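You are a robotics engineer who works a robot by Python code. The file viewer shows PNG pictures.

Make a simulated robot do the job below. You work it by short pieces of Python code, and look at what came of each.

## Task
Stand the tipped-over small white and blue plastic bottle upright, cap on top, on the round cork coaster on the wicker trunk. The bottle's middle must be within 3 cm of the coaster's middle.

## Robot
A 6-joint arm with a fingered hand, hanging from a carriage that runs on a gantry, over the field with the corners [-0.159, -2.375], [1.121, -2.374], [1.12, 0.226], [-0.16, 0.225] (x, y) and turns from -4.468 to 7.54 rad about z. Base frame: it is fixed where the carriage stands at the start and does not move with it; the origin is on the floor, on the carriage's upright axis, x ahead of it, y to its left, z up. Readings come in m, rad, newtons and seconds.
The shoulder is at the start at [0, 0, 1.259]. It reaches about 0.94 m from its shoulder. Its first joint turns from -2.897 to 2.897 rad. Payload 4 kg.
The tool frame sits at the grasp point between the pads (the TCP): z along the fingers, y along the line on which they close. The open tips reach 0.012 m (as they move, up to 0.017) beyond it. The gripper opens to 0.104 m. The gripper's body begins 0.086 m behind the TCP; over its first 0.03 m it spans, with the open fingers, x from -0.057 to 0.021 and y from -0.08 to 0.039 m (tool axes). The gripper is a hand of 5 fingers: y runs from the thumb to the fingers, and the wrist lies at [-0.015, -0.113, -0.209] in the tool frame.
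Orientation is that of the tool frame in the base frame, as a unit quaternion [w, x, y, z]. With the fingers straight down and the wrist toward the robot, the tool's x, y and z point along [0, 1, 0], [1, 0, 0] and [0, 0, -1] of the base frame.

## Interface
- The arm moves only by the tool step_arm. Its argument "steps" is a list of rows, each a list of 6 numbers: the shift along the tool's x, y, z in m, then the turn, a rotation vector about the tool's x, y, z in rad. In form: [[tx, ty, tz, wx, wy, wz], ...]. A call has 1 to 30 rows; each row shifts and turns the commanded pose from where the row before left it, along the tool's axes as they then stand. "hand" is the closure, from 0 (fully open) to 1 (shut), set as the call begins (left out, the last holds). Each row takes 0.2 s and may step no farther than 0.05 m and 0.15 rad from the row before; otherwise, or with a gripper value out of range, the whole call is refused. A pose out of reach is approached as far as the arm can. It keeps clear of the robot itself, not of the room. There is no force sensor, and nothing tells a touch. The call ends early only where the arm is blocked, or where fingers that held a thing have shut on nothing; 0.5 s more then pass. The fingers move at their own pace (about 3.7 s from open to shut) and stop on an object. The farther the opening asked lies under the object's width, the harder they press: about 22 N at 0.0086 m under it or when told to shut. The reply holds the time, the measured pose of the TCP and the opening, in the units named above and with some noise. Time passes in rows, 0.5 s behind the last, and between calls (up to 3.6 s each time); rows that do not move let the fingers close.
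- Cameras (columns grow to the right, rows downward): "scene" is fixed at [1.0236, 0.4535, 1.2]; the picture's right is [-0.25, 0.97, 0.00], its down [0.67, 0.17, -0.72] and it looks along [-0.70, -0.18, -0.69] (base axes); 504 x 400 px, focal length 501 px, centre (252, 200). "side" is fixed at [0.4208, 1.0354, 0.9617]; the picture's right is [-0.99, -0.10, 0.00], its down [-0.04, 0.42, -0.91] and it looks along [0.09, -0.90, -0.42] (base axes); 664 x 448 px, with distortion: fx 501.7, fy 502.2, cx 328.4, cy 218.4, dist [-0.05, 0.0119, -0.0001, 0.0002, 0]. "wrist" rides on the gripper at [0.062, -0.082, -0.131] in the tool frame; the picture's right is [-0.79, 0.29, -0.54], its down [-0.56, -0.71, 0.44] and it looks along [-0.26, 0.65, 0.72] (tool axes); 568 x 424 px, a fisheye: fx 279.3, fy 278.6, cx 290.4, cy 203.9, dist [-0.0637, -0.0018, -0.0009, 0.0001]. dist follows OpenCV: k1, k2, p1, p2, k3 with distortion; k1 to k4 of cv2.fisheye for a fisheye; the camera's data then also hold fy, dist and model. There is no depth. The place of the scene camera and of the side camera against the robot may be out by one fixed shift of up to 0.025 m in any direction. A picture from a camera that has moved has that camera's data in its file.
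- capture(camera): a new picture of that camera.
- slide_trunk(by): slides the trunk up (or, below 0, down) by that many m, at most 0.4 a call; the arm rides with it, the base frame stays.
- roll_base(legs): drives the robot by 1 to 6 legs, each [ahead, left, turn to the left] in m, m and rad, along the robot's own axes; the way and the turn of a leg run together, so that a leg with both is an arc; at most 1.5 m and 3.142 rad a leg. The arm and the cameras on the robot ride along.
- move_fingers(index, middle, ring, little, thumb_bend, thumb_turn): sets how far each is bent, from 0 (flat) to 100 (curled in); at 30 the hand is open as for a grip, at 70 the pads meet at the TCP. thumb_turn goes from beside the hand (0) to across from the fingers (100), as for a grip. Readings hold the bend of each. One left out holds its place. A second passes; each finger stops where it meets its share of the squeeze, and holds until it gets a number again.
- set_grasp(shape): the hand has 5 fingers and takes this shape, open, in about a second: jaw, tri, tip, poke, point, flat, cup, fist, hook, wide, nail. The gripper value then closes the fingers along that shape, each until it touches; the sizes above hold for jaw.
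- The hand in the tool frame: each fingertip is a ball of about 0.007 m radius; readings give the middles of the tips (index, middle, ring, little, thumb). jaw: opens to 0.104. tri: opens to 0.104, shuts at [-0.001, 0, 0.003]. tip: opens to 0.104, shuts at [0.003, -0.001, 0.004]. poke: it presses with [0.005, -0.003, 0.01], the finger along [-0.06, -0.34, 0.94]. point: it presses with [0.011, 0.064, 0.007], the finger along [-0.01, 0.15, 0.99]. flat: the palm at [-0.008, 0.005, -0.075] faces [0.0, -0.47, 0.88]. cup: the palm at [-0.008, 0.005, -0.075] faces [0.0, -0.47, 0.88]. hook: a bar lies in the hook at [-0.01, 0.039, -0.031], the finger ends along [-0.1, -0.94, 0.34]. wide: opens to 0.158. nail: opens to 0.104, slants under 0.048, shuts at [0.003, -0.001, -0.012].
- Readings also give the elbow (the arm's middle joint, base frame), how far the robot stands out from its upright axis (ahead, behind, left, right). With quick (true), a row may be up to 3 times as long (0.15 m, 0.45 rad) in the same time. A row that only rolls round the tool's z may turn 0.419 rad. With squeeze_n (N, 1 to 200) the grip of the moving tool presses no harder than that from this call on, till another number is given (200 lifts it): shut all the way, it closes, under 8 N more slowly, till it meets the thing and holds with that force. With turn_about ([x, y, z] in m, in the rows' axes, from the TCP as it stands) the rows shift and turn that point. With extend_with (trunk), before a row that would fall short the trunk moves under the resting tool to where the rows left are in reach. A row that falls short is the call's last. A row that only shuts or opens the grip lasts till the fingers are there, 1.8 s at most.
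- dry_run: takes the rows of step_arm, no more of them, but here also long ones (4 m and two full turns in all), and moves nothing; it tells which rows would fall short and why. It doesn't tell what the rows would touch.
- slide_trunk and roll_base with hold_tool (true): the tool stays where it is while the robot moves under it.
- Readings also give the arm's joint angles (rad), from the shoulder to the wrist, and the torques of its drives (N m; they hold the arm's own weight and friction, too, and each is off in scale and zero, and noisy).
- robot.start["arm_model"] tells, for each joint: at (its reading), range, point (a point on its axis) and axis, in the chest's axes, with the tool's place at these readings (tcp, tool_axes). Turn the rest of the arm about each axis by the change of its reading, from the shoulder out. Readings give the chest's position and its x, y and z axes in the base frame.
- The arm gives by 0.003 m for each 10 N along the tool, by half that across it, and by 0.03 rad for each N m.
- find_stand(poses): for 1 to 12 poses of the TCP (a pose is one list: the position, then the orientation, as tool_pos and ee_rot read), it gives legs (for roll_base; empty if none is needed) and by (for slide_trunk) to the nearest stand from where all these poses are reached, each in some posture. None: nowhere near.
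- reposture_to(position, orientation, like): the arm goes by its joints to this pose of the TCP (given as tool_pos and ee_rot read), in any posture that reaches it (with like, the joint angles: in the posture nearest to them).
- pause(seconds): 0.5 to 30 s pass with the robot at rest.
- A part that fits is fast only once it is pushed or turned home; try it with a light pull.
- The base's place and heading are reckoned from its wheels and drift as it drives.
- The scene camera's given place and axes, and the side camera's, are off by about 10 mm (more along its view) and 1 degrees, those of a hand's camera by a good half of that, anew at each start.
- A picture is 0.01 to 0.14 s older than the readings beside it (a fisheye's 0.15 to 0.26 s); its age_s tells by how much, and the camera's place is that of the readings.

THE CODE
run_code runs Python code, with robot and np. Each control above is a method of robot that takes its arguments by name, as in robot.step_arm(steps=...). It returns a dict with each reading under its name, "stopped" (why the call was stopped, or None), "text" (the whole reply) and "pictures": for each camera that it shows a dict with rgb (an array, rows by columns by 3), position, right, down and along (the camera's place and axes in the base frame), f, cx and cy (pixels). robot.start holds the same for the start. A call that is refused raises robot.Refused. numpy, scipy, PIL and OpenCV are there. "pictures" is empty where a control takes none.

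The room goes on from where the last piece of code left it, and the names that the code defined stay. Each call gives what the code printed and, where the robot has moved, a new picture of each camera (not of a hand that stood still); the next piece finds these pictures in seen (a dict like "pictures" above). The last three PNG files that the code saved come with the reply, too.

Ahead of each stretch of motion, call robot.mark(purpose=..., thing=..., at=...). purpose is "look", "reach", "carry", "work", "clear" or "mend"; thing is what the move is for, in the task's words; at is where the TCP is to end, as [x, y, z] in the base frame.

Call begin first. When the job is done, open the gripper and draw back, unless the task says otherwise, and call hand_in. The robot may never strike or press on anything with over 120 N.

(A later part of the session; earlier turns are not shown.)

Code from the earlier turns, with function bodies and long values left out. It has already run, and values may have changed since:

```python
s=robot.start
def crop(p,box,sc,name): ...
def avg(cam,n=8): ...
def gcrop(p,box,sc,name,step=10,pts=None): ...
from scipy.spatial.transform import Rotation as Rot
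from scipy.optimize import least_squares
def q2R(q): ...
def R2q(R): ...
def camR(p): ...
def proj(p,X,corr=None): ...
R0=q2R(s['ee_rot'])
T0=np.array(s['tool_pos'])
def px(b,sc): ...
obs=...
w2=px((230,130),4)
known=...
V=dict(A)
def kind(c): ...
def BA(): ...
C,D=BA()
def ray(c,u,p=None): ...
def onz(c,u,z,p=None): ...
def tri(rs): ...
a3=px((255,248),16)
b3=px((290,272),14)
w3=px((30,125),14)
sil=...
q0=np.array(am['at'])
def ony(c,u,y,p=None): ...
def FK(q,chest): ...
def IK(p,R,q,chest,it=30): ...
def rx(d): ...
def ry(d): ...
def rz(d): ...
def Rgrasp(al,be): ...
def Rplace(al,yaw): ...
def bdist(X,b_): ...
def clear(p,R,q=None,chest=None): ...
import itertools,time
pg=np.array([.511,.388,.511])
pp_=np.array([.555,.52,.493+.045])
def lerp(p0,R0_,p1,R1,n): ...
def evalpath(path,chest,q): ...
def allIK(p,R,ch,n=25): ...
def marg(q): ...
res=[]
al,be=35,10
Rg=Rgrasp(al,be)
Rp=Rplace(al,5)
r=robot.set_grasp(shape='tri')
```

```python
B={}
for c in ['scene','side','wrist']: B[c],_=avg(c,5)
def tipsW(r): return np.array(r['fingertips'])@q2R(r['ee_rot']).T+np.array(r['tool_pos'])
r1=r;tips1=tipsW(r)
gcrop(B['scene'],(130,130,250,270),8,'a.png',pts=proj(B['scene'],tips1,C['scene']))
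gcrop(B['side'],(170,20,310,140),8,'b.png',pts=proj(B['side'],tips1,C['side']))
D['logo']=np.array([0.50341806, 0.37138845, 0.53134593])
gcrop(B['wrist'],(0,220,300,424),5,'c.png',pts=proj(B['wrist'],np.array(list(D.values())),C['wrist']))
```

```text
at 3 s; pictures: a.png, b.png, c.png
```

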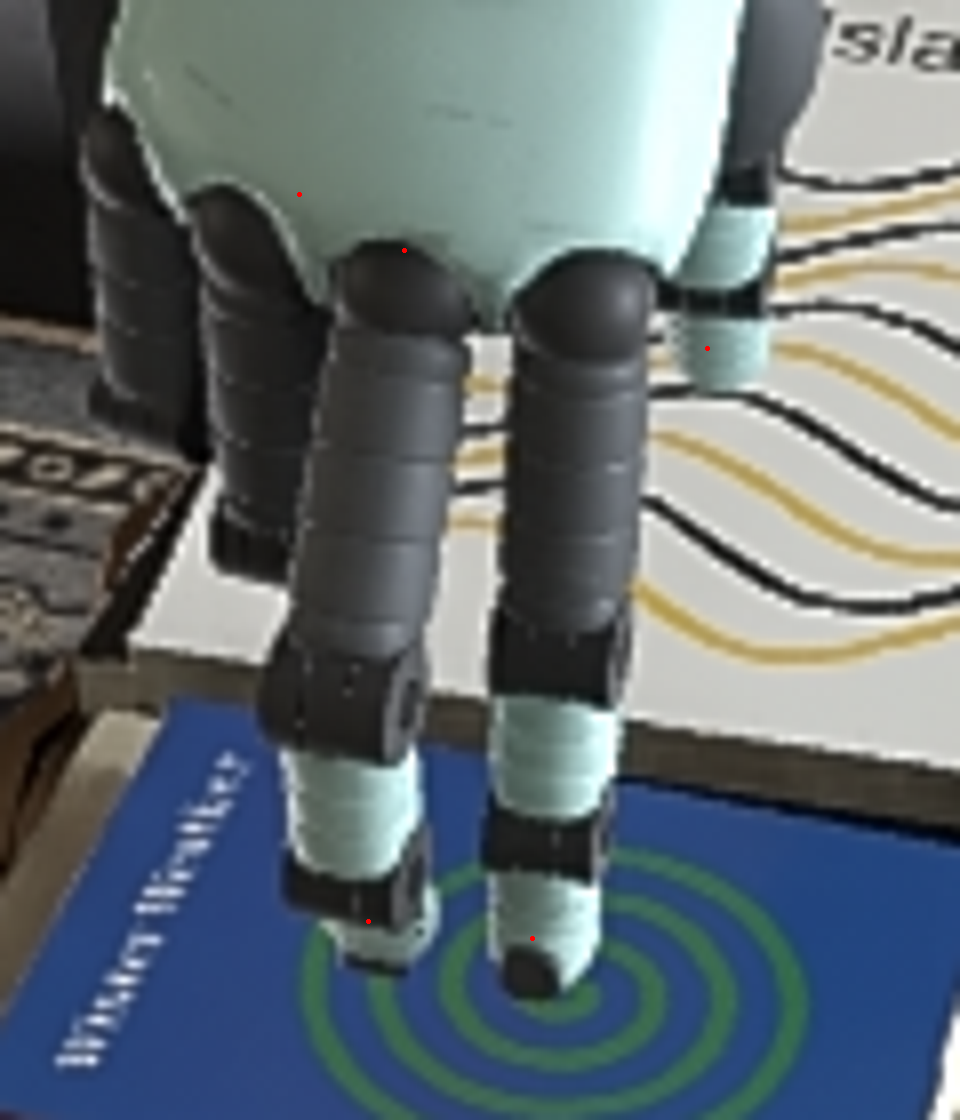

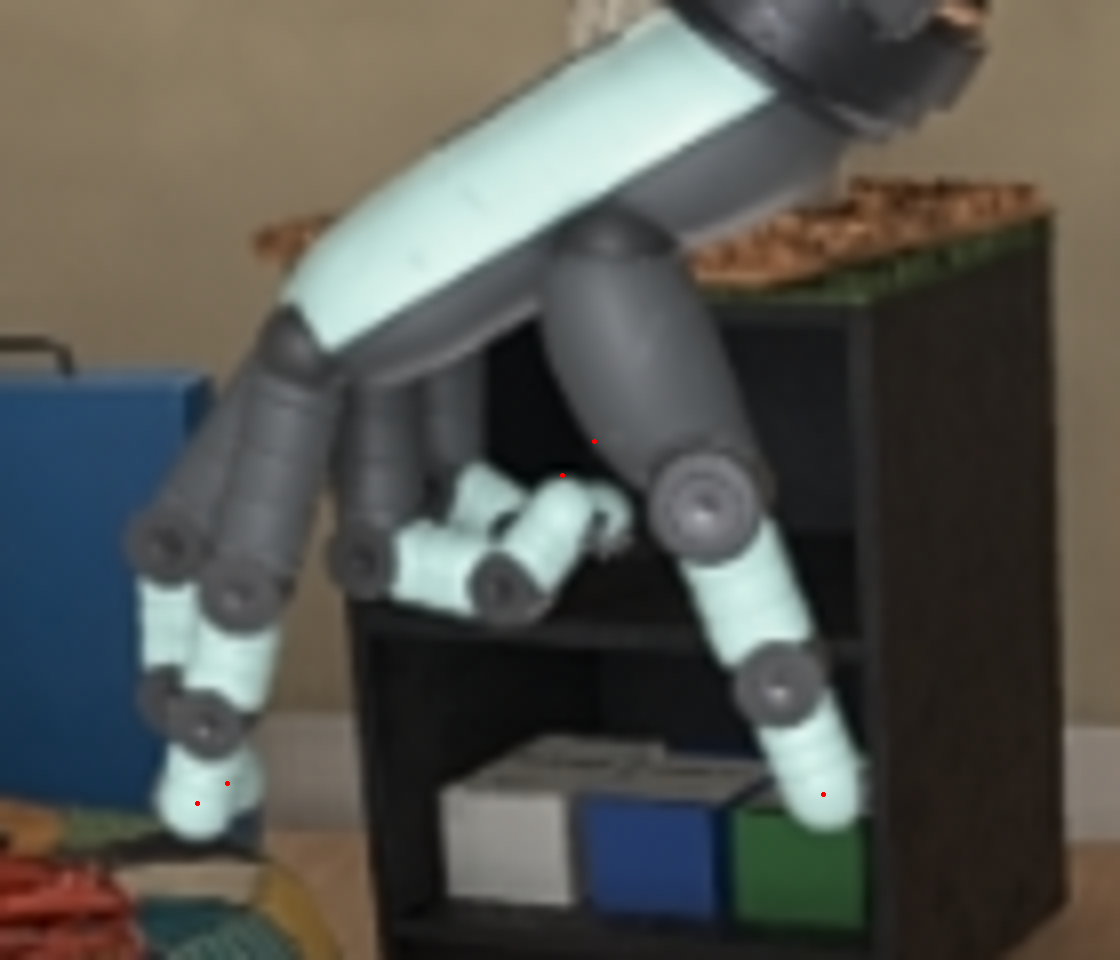

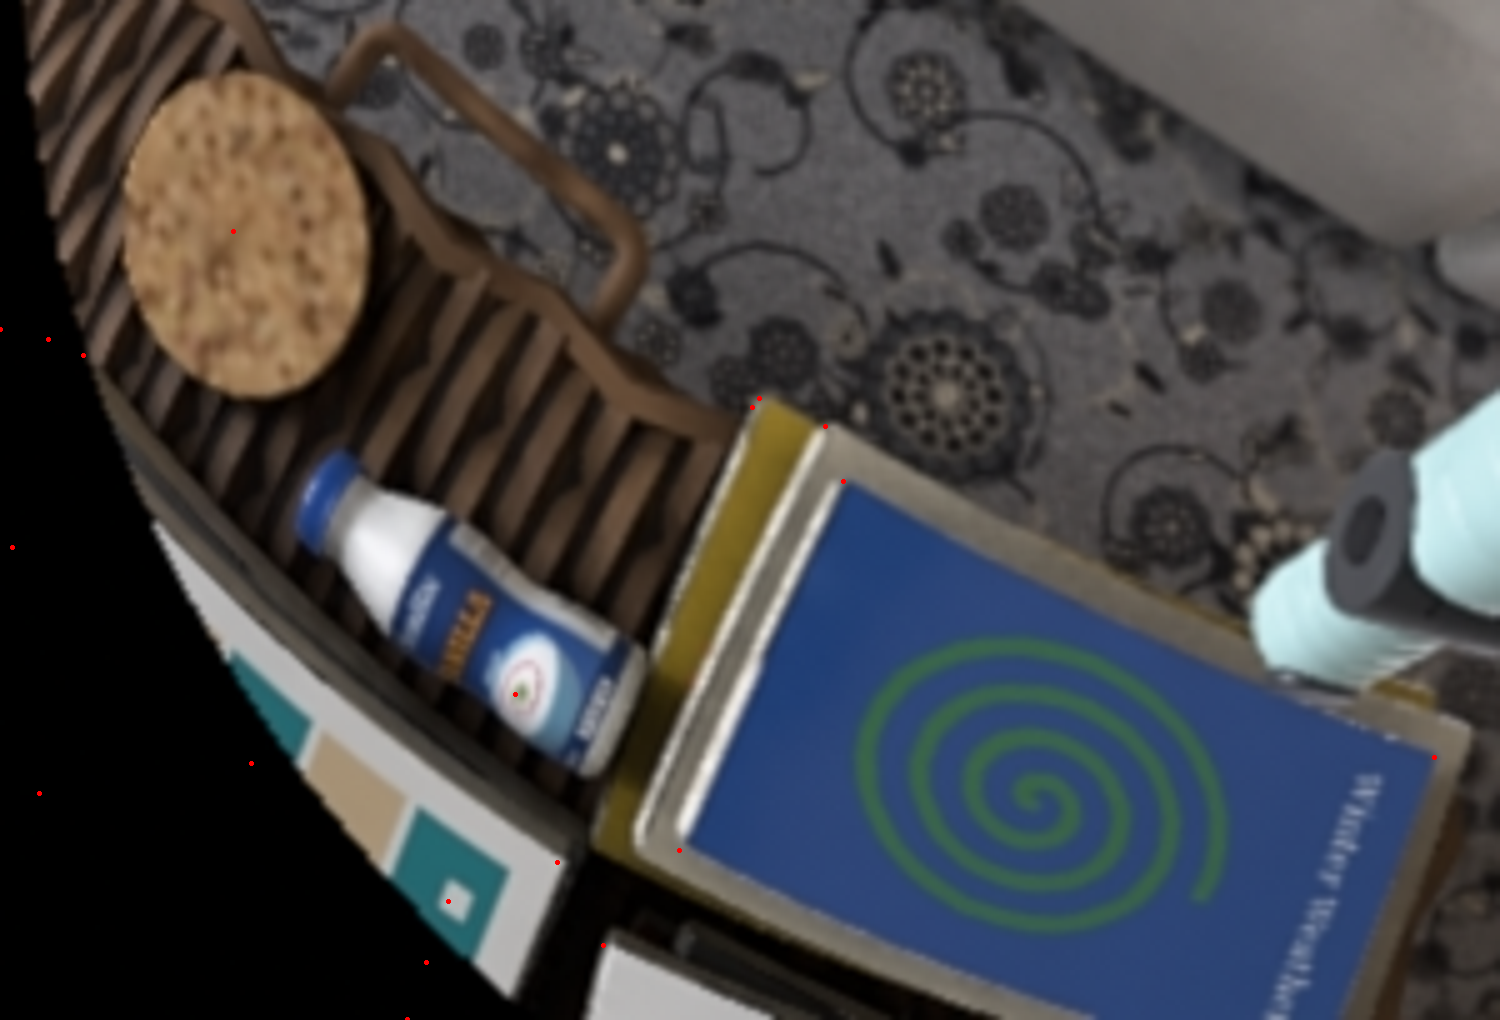

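```python
V['wrist1']=B['wrist']; w4=px((0,220),5)
for n,u in dict(B1=(686,845),B2=(848,482),B3=(1436,751),G1=(566,861),Q1=(611,939),w1=(455,901),Ytop=(765,397),Stop=(829,426)).items(): obs[n]['wrist1']=w4(*u)
obs['logo']=dict(scene=a3(465,250),side=b3(518,265),wrist=w3(465,540),wrist1=w4(521,692))
obs['cap']=dict(scene=a3(1212,605),side=b3(378,858))
a4=px((130,130),8);b4=px((170,20),8)
known+=[('scene',tips1[0],a4(543,942)),('scene',tips1[4],a4(722,350)),('scene',tips1[1],a4(385,918)),('side',tips1[0],b4(196,802)),('side',tips1[4],b4(824,794))]
C,D=BA()
def chest_of(r):
    return np.array(r['chest position']),Rot.from_matrix(np.array(r['chest axes']).T).as_matrix()
def FKr(q,r):
    c,Rc=chest_of(r); p,R,pts,_=FK(q,np.zeros(3)); return Rc@p+c,Rc@R,pts@Rc.T+c
def IKr(p,R,q,r):
    c,Rc=chest_of(r); return IK(Rc.T@(p-c),Rc.T@R,q,np.zeros(3),60)
def rows_of(path,p,R):
    rows=[]
    for p1,R1 in path:
        rows.append([float(v) for v in np.r_[R.T@(p1-p),Rot.from_matrix(R.T@R1).as_rotvec()]]);p,R=p1,R1
    return rows
def pose(r): return np.array(r['tool_pos']),q2R(r['ee_rot'])
qa=np.array(r['joint angles']);print(FKr(qa,r)[0],r['tool_pos'])
pre=pg+[0.006,.025,.062]
qb,e,_=IKr(pre,Rg,np.array([-1.1,.34,0,.8,1.36,-.87,-.36]),r);print(qb,e)
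n=12
ts=np.linspace(0,1,n+1)[1:]; ts=0.5*ts+0.5*(3*ts**2-2*ts**3)
path=[FKr(qa+(qb-qa)*t,r)[:2] for t in ts]
for p,R in path: print(p.round(3),R[:,2].round(2),R[:,1].round(2),clear(p,R)[0])
rows=rows_of(path,*pose(r)); print(np.linalg.norm(np.array(rows)[:,:3],axis=1).max(),np.linalg.norm(np.array(rows)[:,3:],axis=1).max())
print(robot.dry_run(steps=rows)['text'])
```

```text
rms 0.5149248165756203 max 2.286301522881967
scene [-0.0191  0.0175  0.0249 -0.0018  0.018  -0.018 ]
side [-0.0137 -0.0033  0.0149 -0.0045  0.003   0.0095]
wrist [-0.0011  0.0003 -0.0029 -0.0084 -0.0056 -0.0081]
B1 [0.498  0.3195 0.5746] [0.001 0.001 0.001]
B2 [0.6077 0.3218 0.5741] [0.0009 0.001  0.001 ]
B3 [0.6114 0.147  0.5749] [0.0009 0.001  0.001 ]
B4 [0.5011 0.1437 0.5743] [0.001  0.0012 0.001 ]
Q1 [0.4513 0.3247 0.5464] [0.0011 0.0011 0.0012]
Q2 [0.4658 0.1151 0.5473] [0.0011 0.0012 0.0011]
Q3 [0.1887 0.0963 0.5467] [0.0018 0.0019 0.0014]
Q4 [0.1742 0.3044 0.5467] [0.0017 0.0017 0.0014]
G1 [0.4686 0.3432 0.5492] [0.001  0.001  0.0011]
G2 [0.472  0.5516 0.5491] [0.0013 0.0014 0.0014]
G3 [0.1954 0.5572 0.5491] [0.0018 0.0017 0.0016]
G4 [0.191  0.3491 0.549 ] [0.0016 0.0016 0.0014]
w1 [0.4356 0.3654 0.5496] [0.0011 0.0011 0.0012]
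w2 [0.4102 0.3657 0.549 ] [0.0011 0.0012 0.0012]
w3 [0.3853 0.3661 0.5492] [0.0011 0.0012 0.0012]
w4 [0.3597 0.3666 0.5491] [0.0011 0.0012 0.0012]
w5 [0.431  0.4275 0.5493] [0.0011 0.0013 0.0012]
w6 [0.4195 0.5204 0.549 ] [0.0013 0.0014 0.0014]
w7 [0.3477 0.491  0.5491] [0.0014 0.0014 0.0014]
C [0.5566 0.5184 0.4912] [0.0013 0.0016 0.0015]
Ytop [0.6228 0.348  0.5162] [0.001  0.0011 0.0012]
Ybot [0.6231 0.3483 0.489 ] [0.0012 0.0013 0.0014]
Stop [0.6211 0.3304 0.5507] [0.001  0.001  0.0012]
Gbot [0.4798 0.5481 0.4892] [0.0014 0.0015 0.0016]
Gmid [0.4795 0.5472 0.5224] [0.0014 0.0015 0.0016]
logo [0.5041 0.3706 0.5313] [0.001  0.0011 0.0012]
cap [0.5113 0.4507 0.5114] [0.0013 0.0014 0.0015]
[0.64934216 0.29357024 0.78148166] [0.6501, 0.2942, 0.7812]
[-1.08157037  0.33769157  0.          0.78838869  1.33353717 -0.85731189 -0.33777465] 1.4567317658537737e-06
[0.648 0.306 0.766] [-0.03 -0.01 -1.  ] [ 1.    0.01 -0.03] (0.219, 'little', 'blue')
[0.646 0.322 0.745] [-0.07 -0.04 -1.  ] [ 1.    0.   -0.07] (0.2, 'little', 'blue')
[0.64  0.34  0.721] [-0.11 -0.07 -0.99] [ 0.99 -0.   -0.11] (0.176, 'little', 'blue')
[0.63  0.358 0.695] [-0.15 -0.11 -0.98] [ 0.99 -0.01 -0.15] (0.152, 'little', 'blue')
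[0.618 0.375 0.669] [-0.18 -0.17 -0.97] [ 0.98 -0.02 -0.18] (0.127, 'little', 'blue')
[0.602 0.39  0.645] [-0.2  -0.23 -0.95] [ 0.98 -0.02 -0.2 ] (0.107, 'little', 'blue')
[0.585 0.4   0.623] [-0.21 -0.3  -0.93] [ 0.98 -0.03 -0.22] (0.094, 'little', 'blue')
[0.567 0.408 0.606] [-0.21 -0.37 -0.91] [ 0.98 -0.03 -0.22] (0.085, 'little', 'blue')
[0.551 0.412 0.592] [-0.2  -0.43 -0.88] [ 0.98 -0.03 -0.21] (0.081, 'little', 'blue')
[0.537 0.413 0.583] [-0.19 -0.49 -0.85] [ 0.98 -0.02 -0.2 ] (0.079, 'little', 'blue')
[0.525 0.414 0.576] [-0.16 -0.54 -0.83] [ 0.98 -0.01 -0.19] (0.078, 'little', 'blue')
[0.517 0.413 0.573] [-0.14 -0.57 -0.81] [ 0.98  0.   -0.17] (0.078, 'little', 'blue')
0.033456511635544695 0.0738671953346017
every row is in reach
fingertips at the last pose, as now bent (base frame): [[0.571, 0.419, 0.555], [0.574, 0.402, 0.566], [0.519, 0.421, 0.631], [0.518, 0.41, 0.644], [0.457, 0.411, 0.582]]
at 3 s; pictures: scene, wrist, side
```

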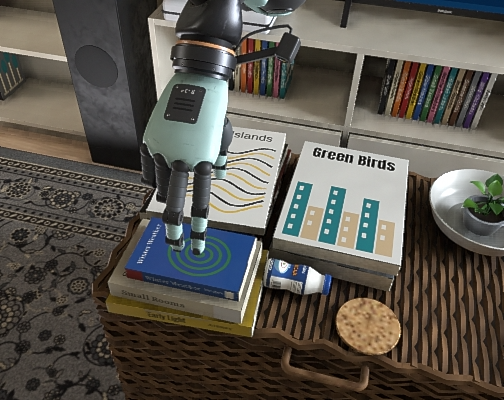

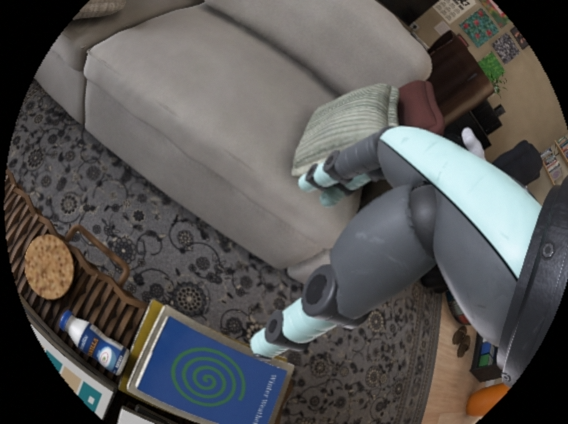

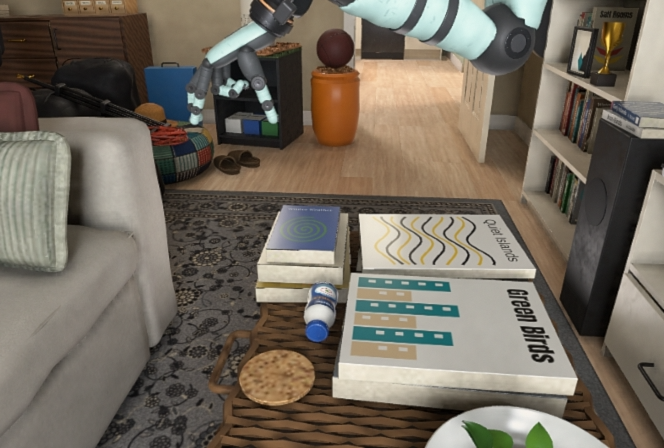

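```python
robot.mark(purpose="reach",thing="small white and blue plastic bottle",at=[0.512,0.386,0.511])
r=robot.step_arm(steps=rows,hand=0.40);print(r['text']); cmd=path[-1]
E={}
for c in ['scene','side','wrist']: E[c],_=avg(c,4)
r2=r;tips2=tipsW(r);print(tips2)
gcrop(E['scene'],(230,150,420,330),6,'a.png',pts=proj(E['scene'],tips2,C['scene']))
gcrop(E['side'],(260,170,440,360),6,'b.png',pts=proj(E['side'],tips2,C['side']))
gcrop(E['wrist'],(100,120,400,424),4,'c.png',pts=proj(E['wrist'],np.r_[np.array(list(D.values())),tips2],C['wrist']))
```

```text
time: 6.0
tool_pos: [0.5173, 0.4116, 0.5723]
ee_rot: [0.154, 0.655, 0.688, -0.271]
grip_width: 0.0627
shape: tri
bend: [46.0, 46.0, 95.0, 96.0, 46.0, 99.0]
fingertips: [[0.0084, 0.038, 0.0045], [-0.0093, 0.0381, 0.0036], [-0.0262, -0.0075, -0.0547], [-0.0419, -0.0098, -0.0624], [0.0001, -0.0397, 0.0022]]
joint angles: [-1.08, 0.339, 0.0, 0.787, 1.337, -0.857, -0.339]
joint torques: [0.29, 15.24, 0.38, 5.24, 0.84, 0.73, 0.01]
elbow: [0.2667, 0.3569, 0.9221]
joints allow a turn about the tool's z of: [0.175, -1.222]
trunk travel left (down, up): [-0.21, 0.388]
robot x, y, heading: [0.1899, 0.2171, 0.015]
stands out: [0.402, 0.096, 0.382, 0.096]
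chest position: [0.1932, 0.2161, 1.2599]
chest axes: [[0.9999, 0.0112, 0.0001], [-0.0112, 0.9999, 0.0], [-0.0001, 0.0, 1.0]]
[[0.55330354 0.41568026 0.55740348]
 [0.55519629 0.401715   0.56815053]
 [0.52020762 0.42165122 0.63251045]
 [0.52052125 0.41324472 0.64801214]
 [0.47786257 0.41063174 0.57726909]]
at 6 s; pictures: scene, wrist, side, a.png, b.png, c.png
```

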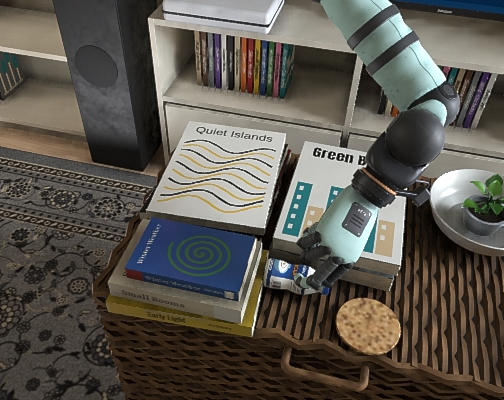

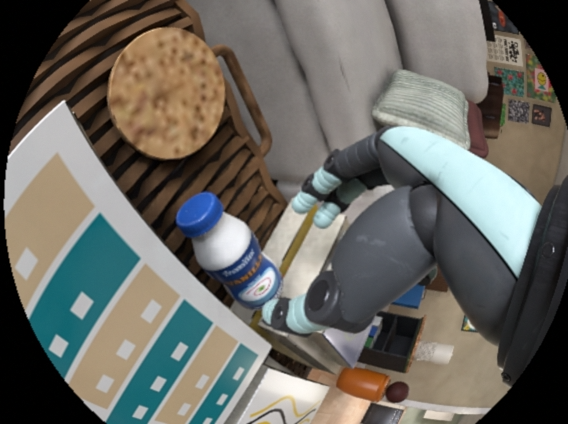

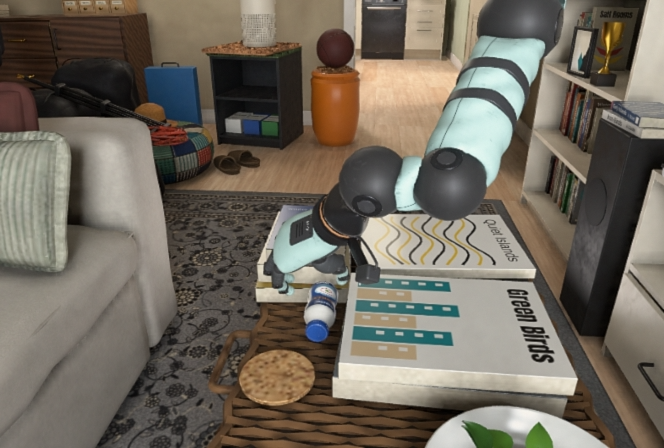

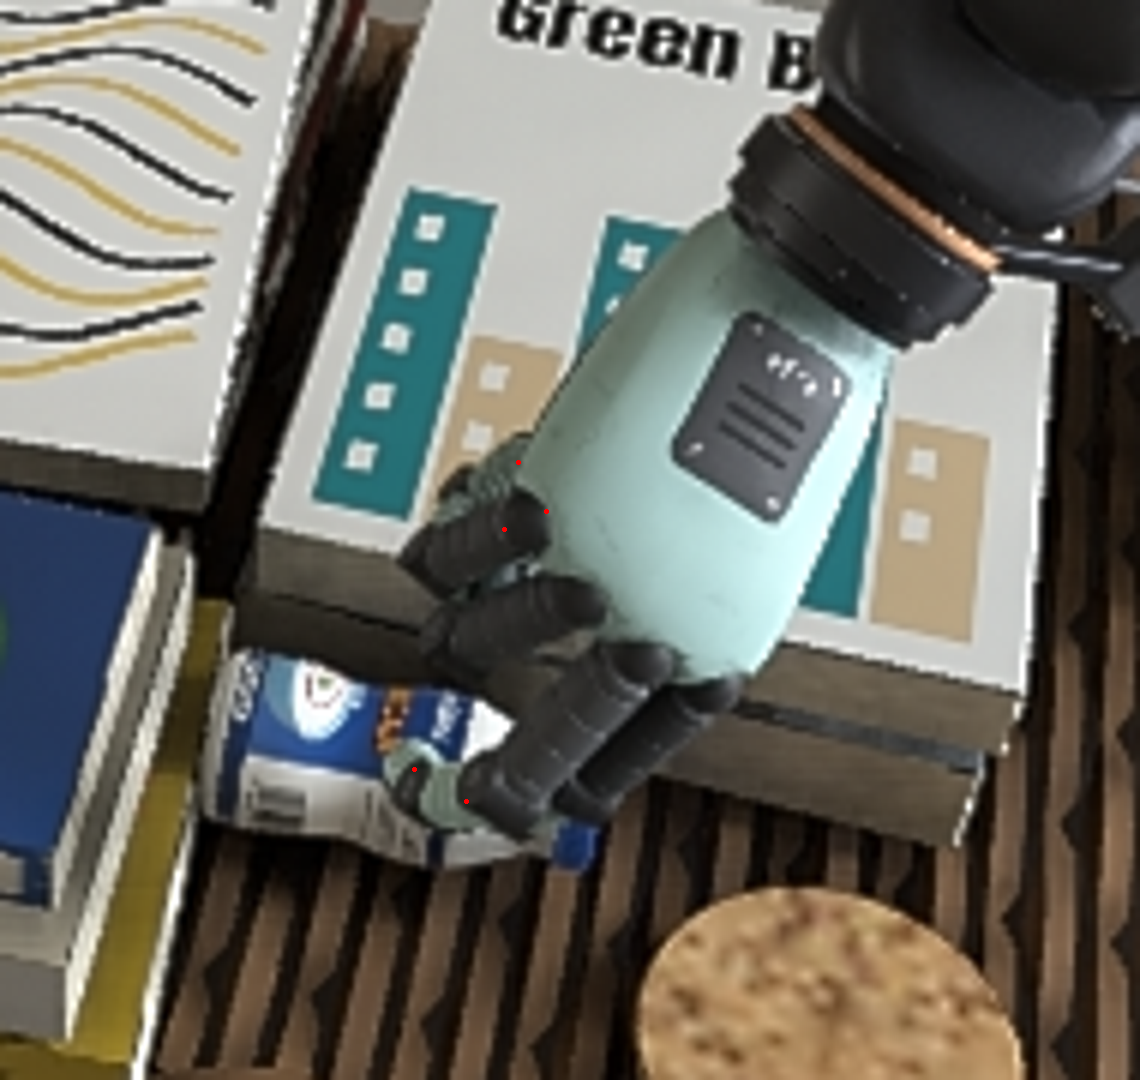

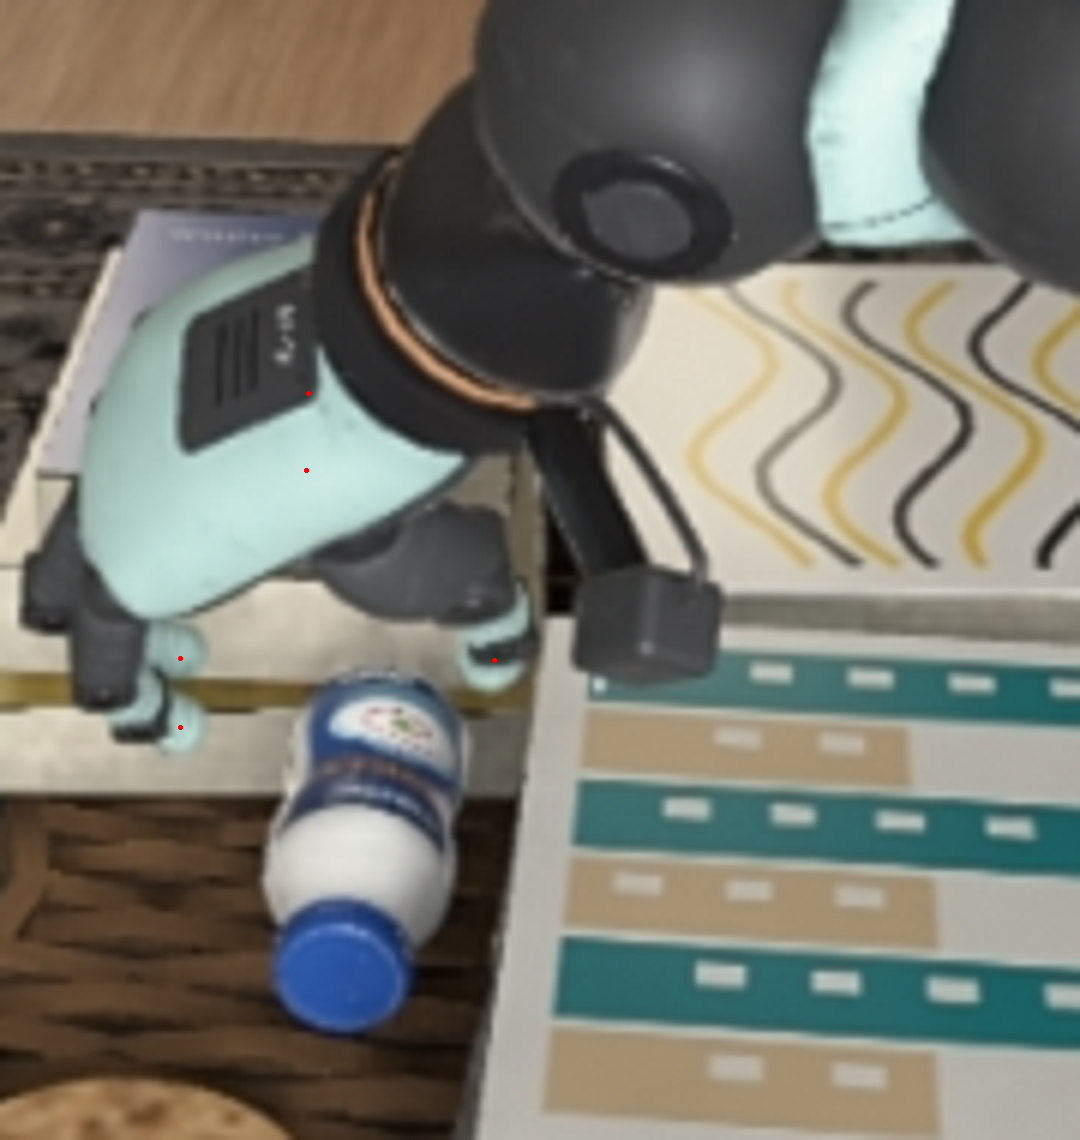

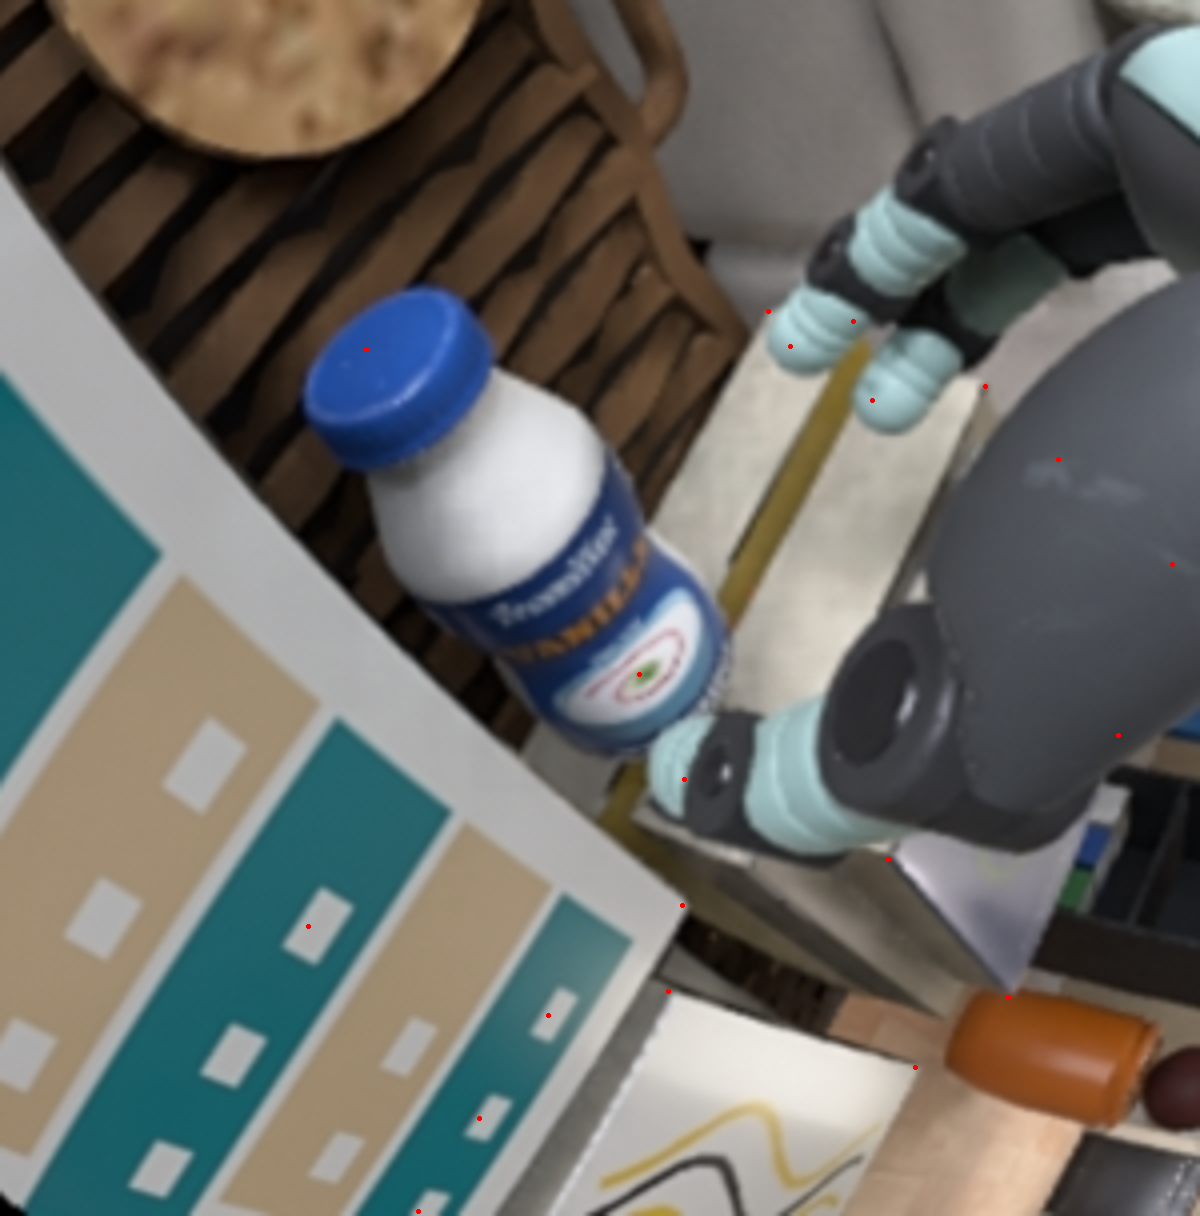

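```python
V['wrist2']=E['wrist']; w5=px((100,120),4); b5=px((260,170),6)
for n,u in dict(G1=(688,906),Q1=(670,991),w1=(555,1016),w2=(488,1117),w5=(318,926),logo=(646,674),cap=(384,355),Stop=(983,382),Q2=(918,1066)).items(): obs[n]['wrist2']=w5(*u)
known+=[('side',tips2[0],b5(180,724)),('side',tips2[4],b5(490,660)),('side',tips2[1],b5(178,652)),('wrist2',tips2[0],w5(803,338)),('wrist2',tips2[1],w5(890,397))]
C,D=BA()
def ontool(c,u,r,x):
    p,R=pose(r);o,d=ray(c,u);o=R.T@(o-p);d=R.T@d;return o+d*(x-o[0])/d[0]
for x in(.007,.009,.011,.013):
    print(x,'start ip',ontool('wrist',w2(170,783),s,x).round(4),'mp',ontool('wrist',w2(345,637),s,x).round(4),'now ip',ontool('wrist2',w5(718,772),r2,x).round(4),'mp',ontool('wrist2',w5(872,702),r2,x).round(4))
print('ip outer',ony('side',b5(535,640),.423),'mp outer',ony('side',b5(517,590),.445),'tip in/out',ony('side',b5(459,660),.4106),ony('side',b5(521,668),.4106))
print('cam',E['wrist']['position'],ony('side',b5(645,685),.545))
sil['cap']+=[('wrist2',w5(478,310)),('wrist2',w5(322,440))]; sil['sh']+=[('wrist2',w5(625,478)),('wrist2',w5(445,625))];sil['base']+=[('wrist2',w5(695,565)),('wrist2',w5(560,735))]
for k,l in sil.items():
    rs=[ray(c,u) for c,u in l]
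    f=lambda x:[np.linalg.norm(np.cross(x[:3]-o,d))-x[3] for o,d in rs]+list(0.2*(x[:3]-tri(rs)[0]))
    o=least_squares(f,np.r_[tri(rs)[0],.02]); print(k,o.x.round(4),o.fun.round(4))
print('green edge',onz('wrist2',w5(300,545),.549),onz('wrist2',w5(520,760),.549))
```

```text
rms 0.5875840895854594 max 2.3815511443589976
scene [-0.0195  0.0179  0.0249 -0.001   0.0192 -0.0198]
side [-0.0132 -0.0042  0.0144 -0.0056  0.0027  0.0082]
wrist [-0.0029  0.0006 -0.0045 -0.0066 -0.0023 -0.0082]
B1 [0.4975 0.3204 0.5749] [0.0007 0.0008 0.0008]
B2 [0.6072 0.3227 0.5743] [0.0007 0.0008 0.0008]
B3 [0.6111 0.1477 0.575 ] [0.0007 0.0008 0.0008]
B4 [0.5008 0.1443 0.5744] [0.0009 0.0011 0.0009]
Q1 [0.4506 0.3256 0.5465] [0.0007 0.0009 0.0007]
Q2 [0.4656 0.1158 0.5476] [0.0008 0.0009 0.0008]
Q3 [0.1885 0.0968 0.5471] [0.0016 0.0017 0.0011]
Q4 [0.1737 0.3047 0.5472] [0.0014 0.0015 0.0011]
G1 [0.468  0.3439 0.5498] [0.0007 0.0008 0.0006]
G2 [0.4714 0.5522 0.5497] [0.001  0.0012 0.001 ]
G3 [0.1948 0.5575 0.5499] [0.0013 0.0014 0.0011]
G4 [0.1906 0.3495 0.5496] [0.0013 0.0014 0.001 ]
w1 [0.435  0.3661 0.5501] [0.0007 0.0008 0.0007]
w2 [0.41   0.3661 0.5495] [0.0007 0.001  0.0007]
w3 [0.3848 0.3665 0.5496] [0.0009 0.001  0.0008]
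w4 [0.3592 0.367  0.5496] [0.0009 0.001  0.0008]
w5 [0.4306 0.428  0.5497] [0.0007 0.0009 0.0008]
w6 [0.4188 0.521  0.5496] [0.0009 0.0012 0.001 ]
w7 [0.3471 0.4914 0.5498] [0.001  0.0012 0.001 ]
C [0.5559 0.519  0.4916] [0.0009 0.0014 0.0012]
Ytop [0.6224 0.3488 0.5164] [0.0007 0.0008 0.001 ]
Ybot [0.6226 0.349  0.4891] [0.0009 0.0011 0.0012]
Stop [0.6209 0.3314 0.5502] [0.0008 0.0008 0.0008]
Gbot [0.4791 0.5488 0.4897] [0.0009 0.0012 0.0012]
Gmid [0.4788 0.5478 0.523 ] [0.001  0.0012 0.0012]
logo [0.5038 0.3712 0.5319] [0.0007 0.0008 0.0007]
cap [0.5112 0.4499 0.5123] [0.001  0.0013 0.0018]
0.007 start ip [ 0.007  -0.0531 -0.0158] mp [ 0.007  -0.0381 -0.043 ] now ip [ 0.007  -0.0449 -0.0182] mp [ 0.007  -0.0406 -0.0455]
0.009 start ip [ 0.009  -0.0543 -0.0199] mp [ 0.009  -0.0398 -0.0462] now ip [ 0.009  -0.0464 -0.0222] mp [ 0.009  -0.0422 -0.0485]
0.011 start ip [ 0.011  -0.0555 -0.024 ] mp [ 0.011  -0.0415 -0.0493] now ip [ 0.011  -0.0479 -0.0262] mp [ 0.011  -0.0438 -0.0516]
0.013 start ip [ 0.013  -0.0567 -0.0281] mp [ 0.013  -0.0432 -0.0525] now ip [ 0.013  -0.0493 -0.0302] mp [ 0.013  -0.0454 -0.0546]
ip outer [0.46708998 0.423      0.59104396] mp outer [0.47006905 0.445      0.61731091] tip in/out [0.48582551 0.4106     0.57690487] [0.47099829 0.4106     0.57546142]
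cam [0.4494 0.5366 0.6571] [0.44009009 0.545      0.65740678]
cap [0.5114 0.4428 0.512  0.0171] [ 0.      0.0003 -0.0003  0.0005 -0.0004 -0.0005  0.0005 -0.0002  0.0001 -0.0007 -0.0005]
sh [0.5113 0.4074 0.5114 0.0242] [ 0.0002  0.0006 -0.0006  0.0003  0.0002 -0.0001 -0.0001 -0.0005  0.0002  0.0001 -0.0011]
base [0.512  0.3568 0.5122 0.0242] [ 0.0004  0.0008 -0.0005  0.0007 -0.001  -0.0001  0.0007 -0.0011  0.0001 -0.0002 -0.0007]
green edge [0.47029066 0.46510715 0.549     ] [0.46975479 0.41008104 0.549     ]
at 6 s; pictures: none, as the robot has not moved
```

```python
p,R=pose(r)
g=np.array([.5220,.387,.5140])
way=[np.array([.5205,.407,.564]),np.array([.5228,.401,.552]),np.array([.5228,.395,.539]),np.array([.5226,.390,.527]),np.array([.5222,.388,.519]),g]
path=[(x,R) for x in way]
rows=rows_of(path,p,R)
print(robot.dry_run(steps=rows)['text'])
robot.mark(purpose="reach",thing="small white and blue plastic bottle",at=list(g))
r=robot.step_arm(steps=rows);print(r['text'])
def look(r,n=3):
    E={}
    for c in ['scene','side','wrist']: E[c],_=avg(c,n)
    t=tipsW(r);print(t.round(4))
    gcrop(E['scene'],(230,170,420,370),6,'a.png',pts=proj(E['scene'],t,C['scene']))
    gcrop(E['side'],(220,220,420,420),6,'b.png',pts=proj(E['side'],t,C['side']))
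    gcrop(E['wrist'],(100,100,400,400),4,'c.png',pts=proj(E['wrist'],np.r_[np.array(list(D.values())),t],C['wrist']))
    return E
E3=look(r);r3=r
```

```text
every row is in reach
fingertips at the last pose, as now bent (base frame): [[0.556, 0.392, 0.5], [0.558, 0.377, 0.511], [0.524, 0.398, 0.575], [0.524, 0.389, 0.591], [0.481, 0.386, 0.519]]
time: 7.7
tool_pos: [0.5198, 0.3869, 0.515]
ee_rot: [0.155, 0.651, 0.691, -0.271]
grip_width: 0.0627
shape: tri
bend: [46.0, 46.0, 95.0, 96.0, 46.0, 99.0]
fingertips: [[0.0084, 0.038, 0.0045], [-0.0093, 0.0381, 0.0036], [-0.0262, -0.0075, -0.0547], [-0.0419, -0.0098, -0.0624], [0.0001, -0.0397, 0.0022]]
joint angles: [-1.019, 0.377, 0.0, 0.496, 1.054, -0.73, -0.024]
joint torques: [0.11, 15.28, 0.38, 4.5, 1.38, 0.57, 0.01]
elbow: [0.2783, 0.3658, 0.924]
joints allow a turn about the tool's z of: [0.0, -1.745]
trunk travel left (down, up): [-0.21, 0.388]
robot x, y, heading: [0.1899, 0.2171, 0.015]
stands out: [0.405, 0.098, 0.346, 0.098]
chest position: [0.193, 0.216, 1.2598]
chest axes: [[0.9999, 0.0112, -0.0001], [-0.0112, 0.9999, -0.0002], [0.0001, 0.0002, 1.0]]
[[0.5557 0.3913 0.5   ]
 [0.5578 0.3774 0.5108]
 [0.5227 0.397  0.5752]
 [0.5231 0.3886 0.5907]
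 [0.4804 0.3855 0.52  ]]
at 8 s; pictures: scene, wrist, side, a.png, b.png, c.png
```

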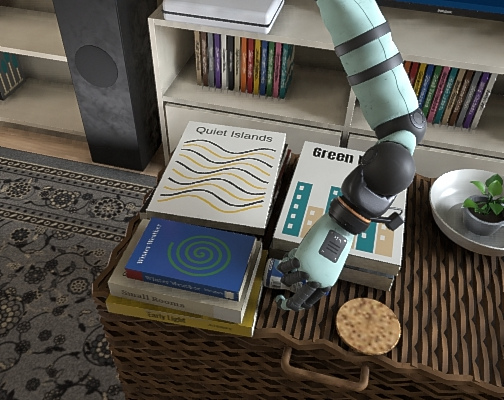

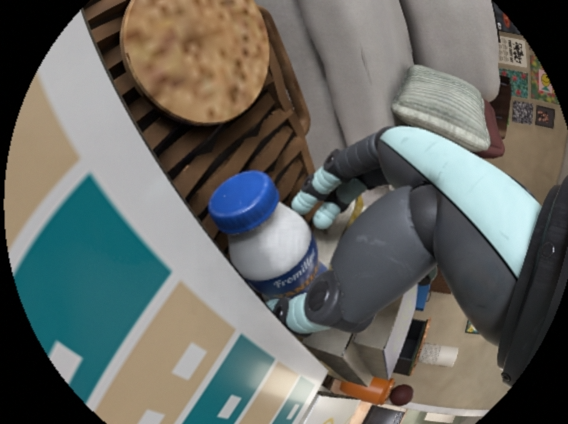

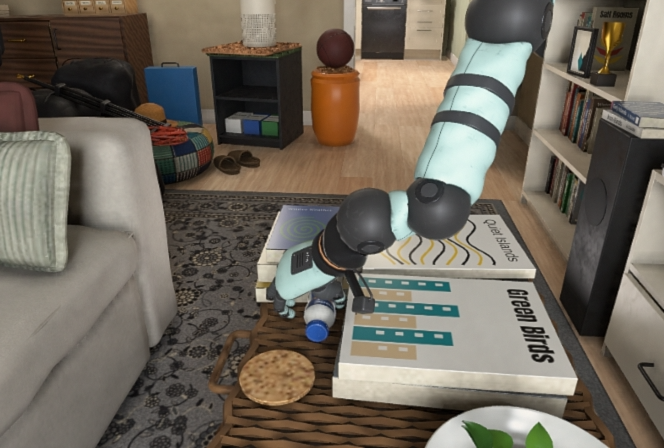

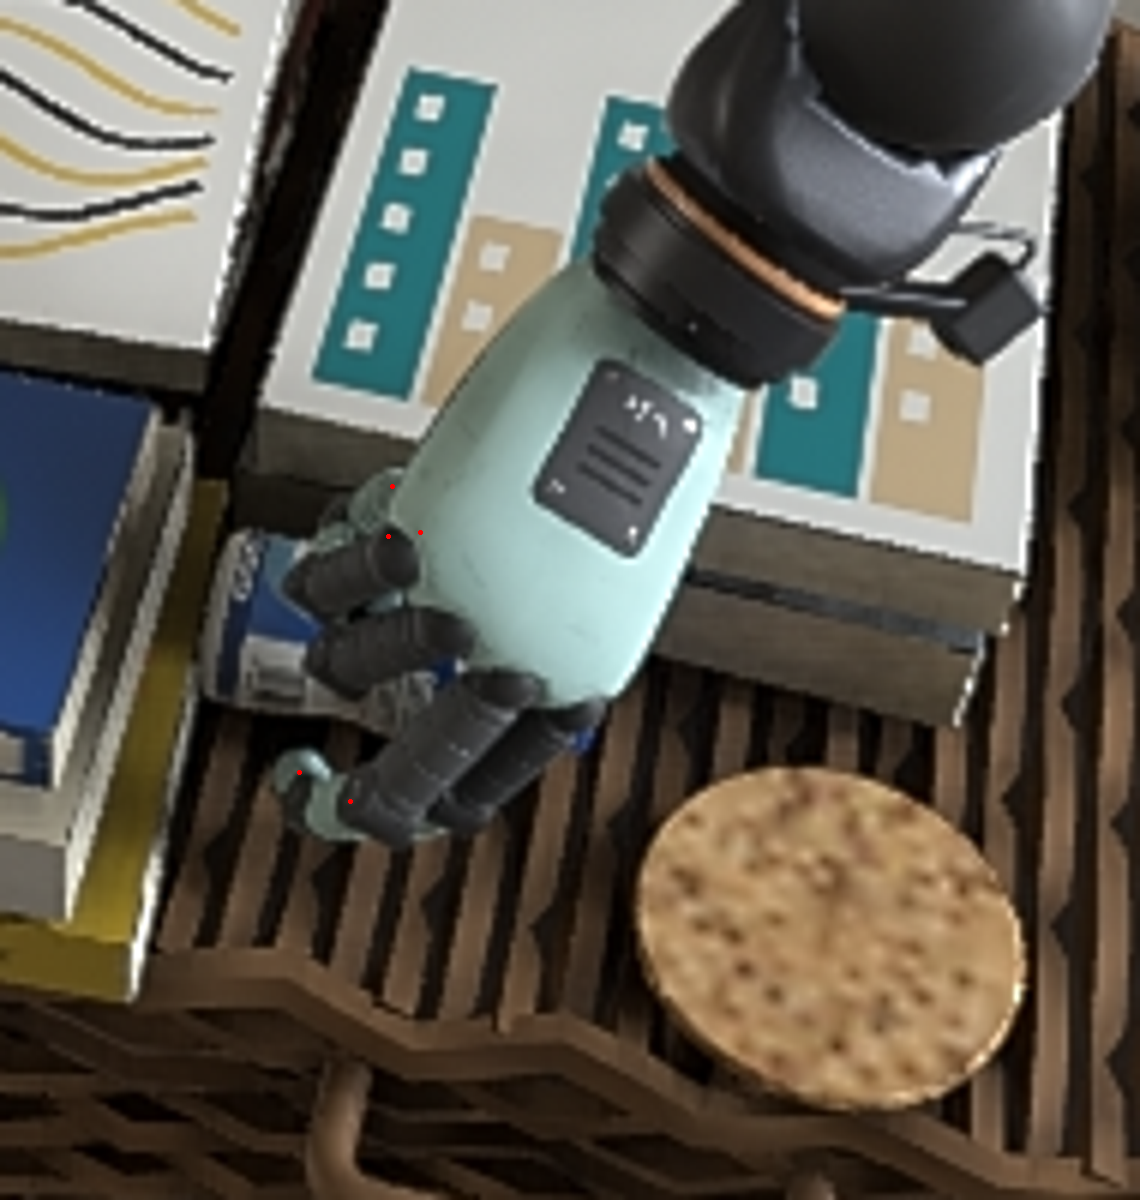

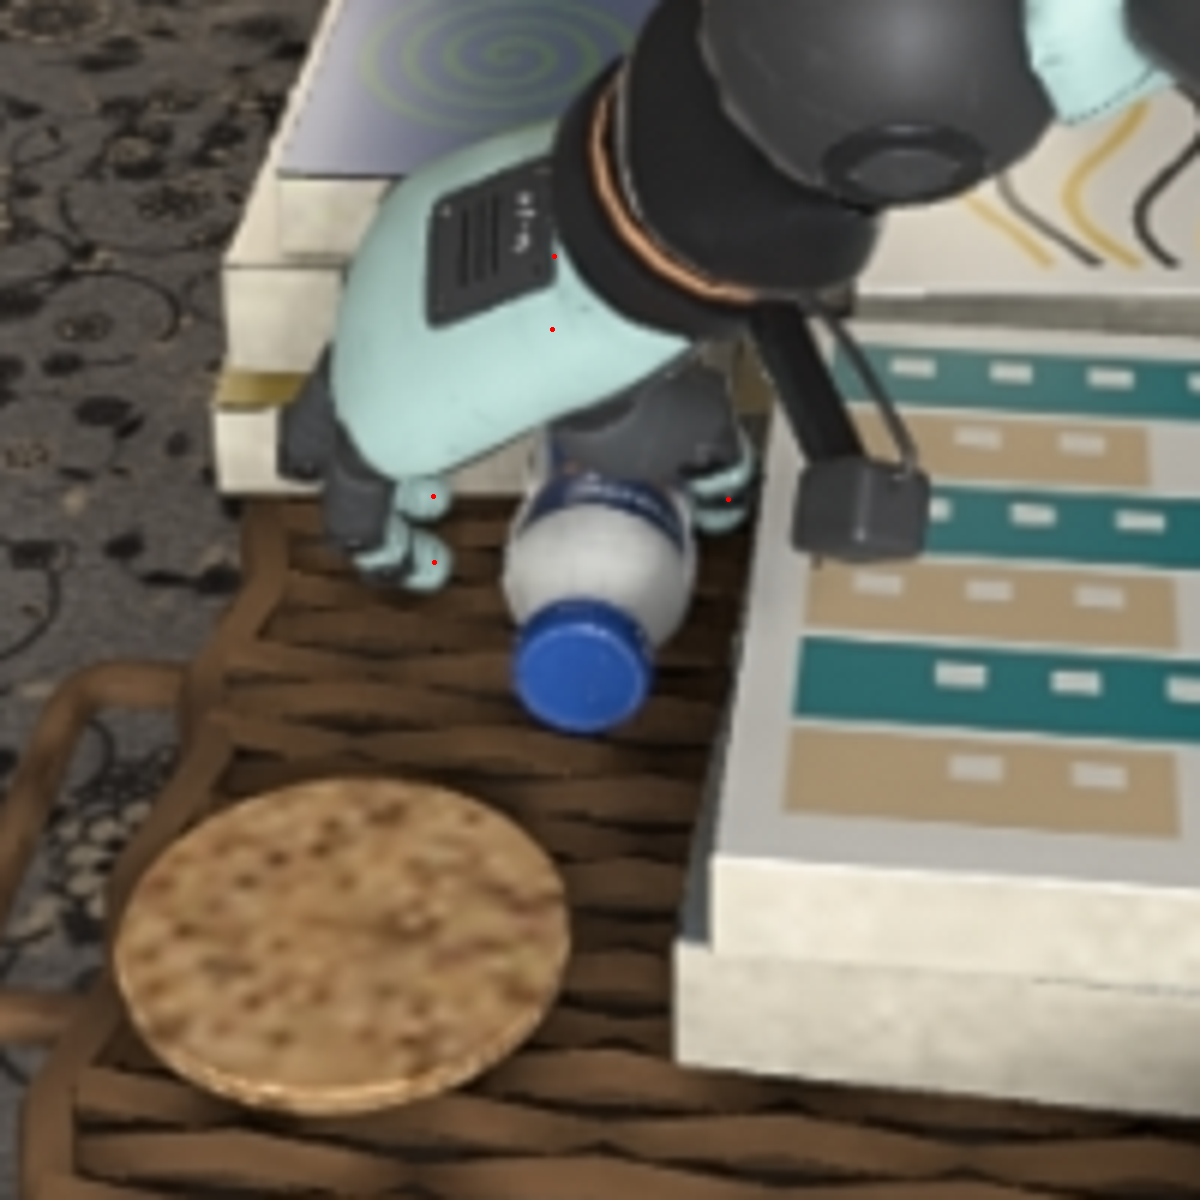

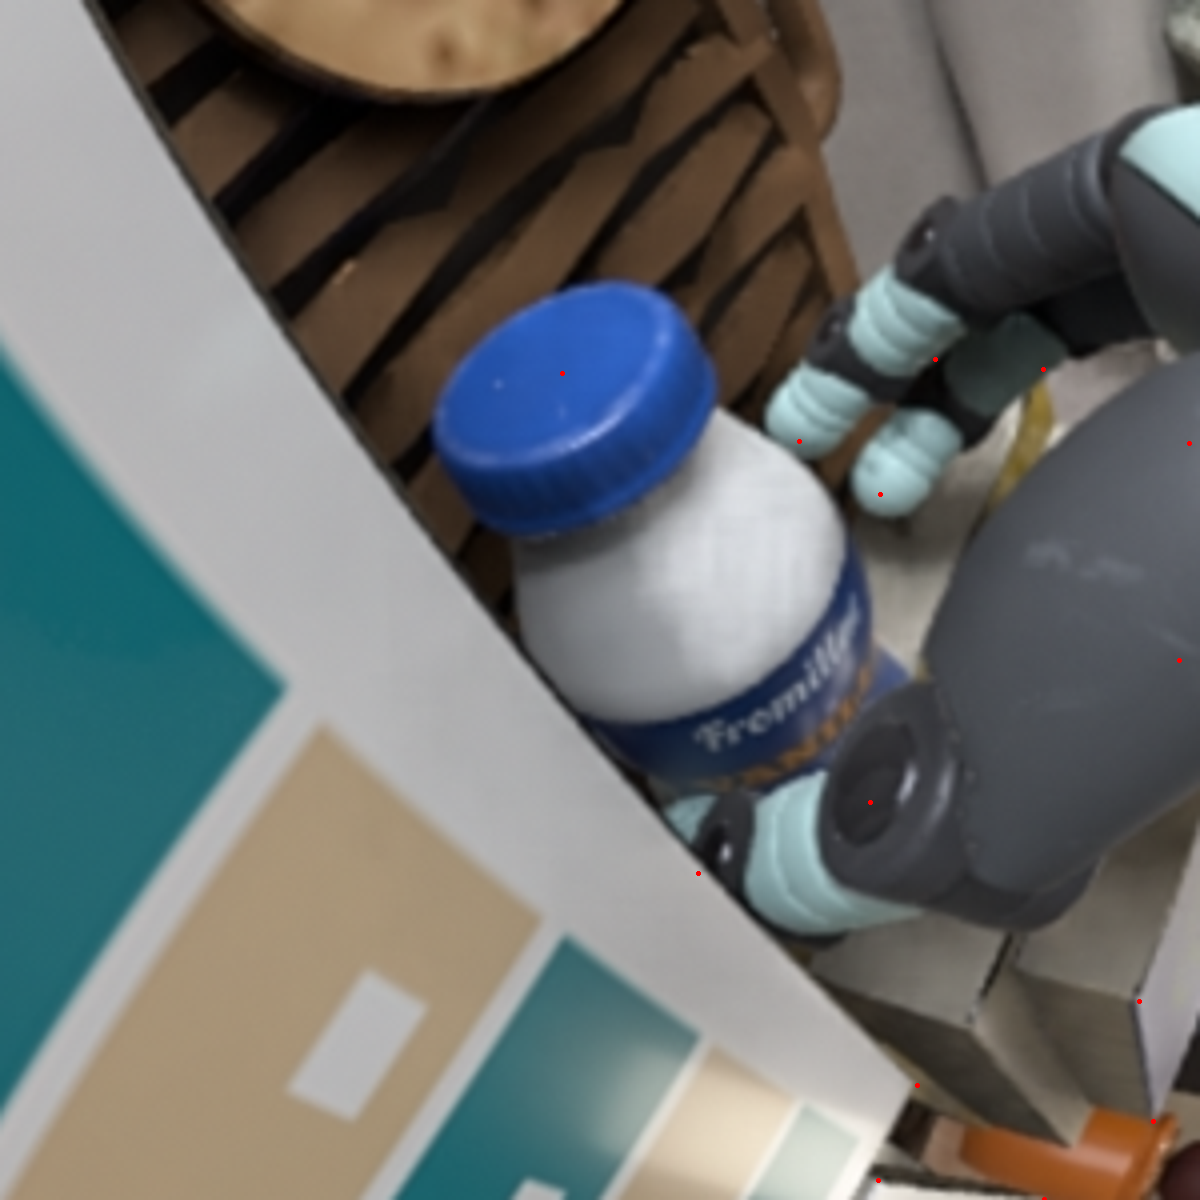

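```python
r=robot.step_arm(steps=[[0,0,0,0,0,0]],hand=1.0,squeeze_n=14);print(r['text'])
E4=look(r);r4=r
```

```text
time: 9.8
tool_pos: [0.5199, 0.3871, 0.5151]
ee_rot: [0.155, 0.651, 0.691, -0.271]
grip_width: 0.0298
shape: tri
bend: [58.0, 60.0, 98.0, 100.0, 57.0, 100.0]
fingertips: [[0.0071, 0.0219, 0.0048], [-0.0104, 0.0213, 0.0039], [-0.0259, -0.0077, -0.0603], [-0.0421, -0.0107, -0.0662], [-0.0004, -0.0271, 0.0033]]
joint angles: [-1.019, 0.375, 0.0, 0.497, 1.054, -0.73, -0.024]
joint torques: [-0.19, 15.87, 0.4, 3.85, 1.31, 0.65, 0.08]
elbow: [0.2827, 0.3666, 0.9233]
joints allow a turn about the tool's z of: [0.0, -1.745]
trunk travel left (down, up): [-0.21, 0.388]
robot x, y, heading: [0.1899, 0.2171, 0.015]
stands out: [0.394, 0.097, 0.346, 0.097]
chest position: [0.1931, 0.2162, 1.2598]
chest axes: [[0.9999, 0.0112, 0.0], [-0.0112, 0.9999, 0.0], [0.0, 0.0, 1.0]]
[[0.5401 0.3902 0.5034]
 [0.5414 0.3764 0.5142]
 [0.5234 0.4007 0.5797]
 [0.5229 0.3909 0.5941]
 [0.4928 0.3848 0.5174]]
at 10 s; pictures: scene, wrist, side, a.png, b.png, c.png
```

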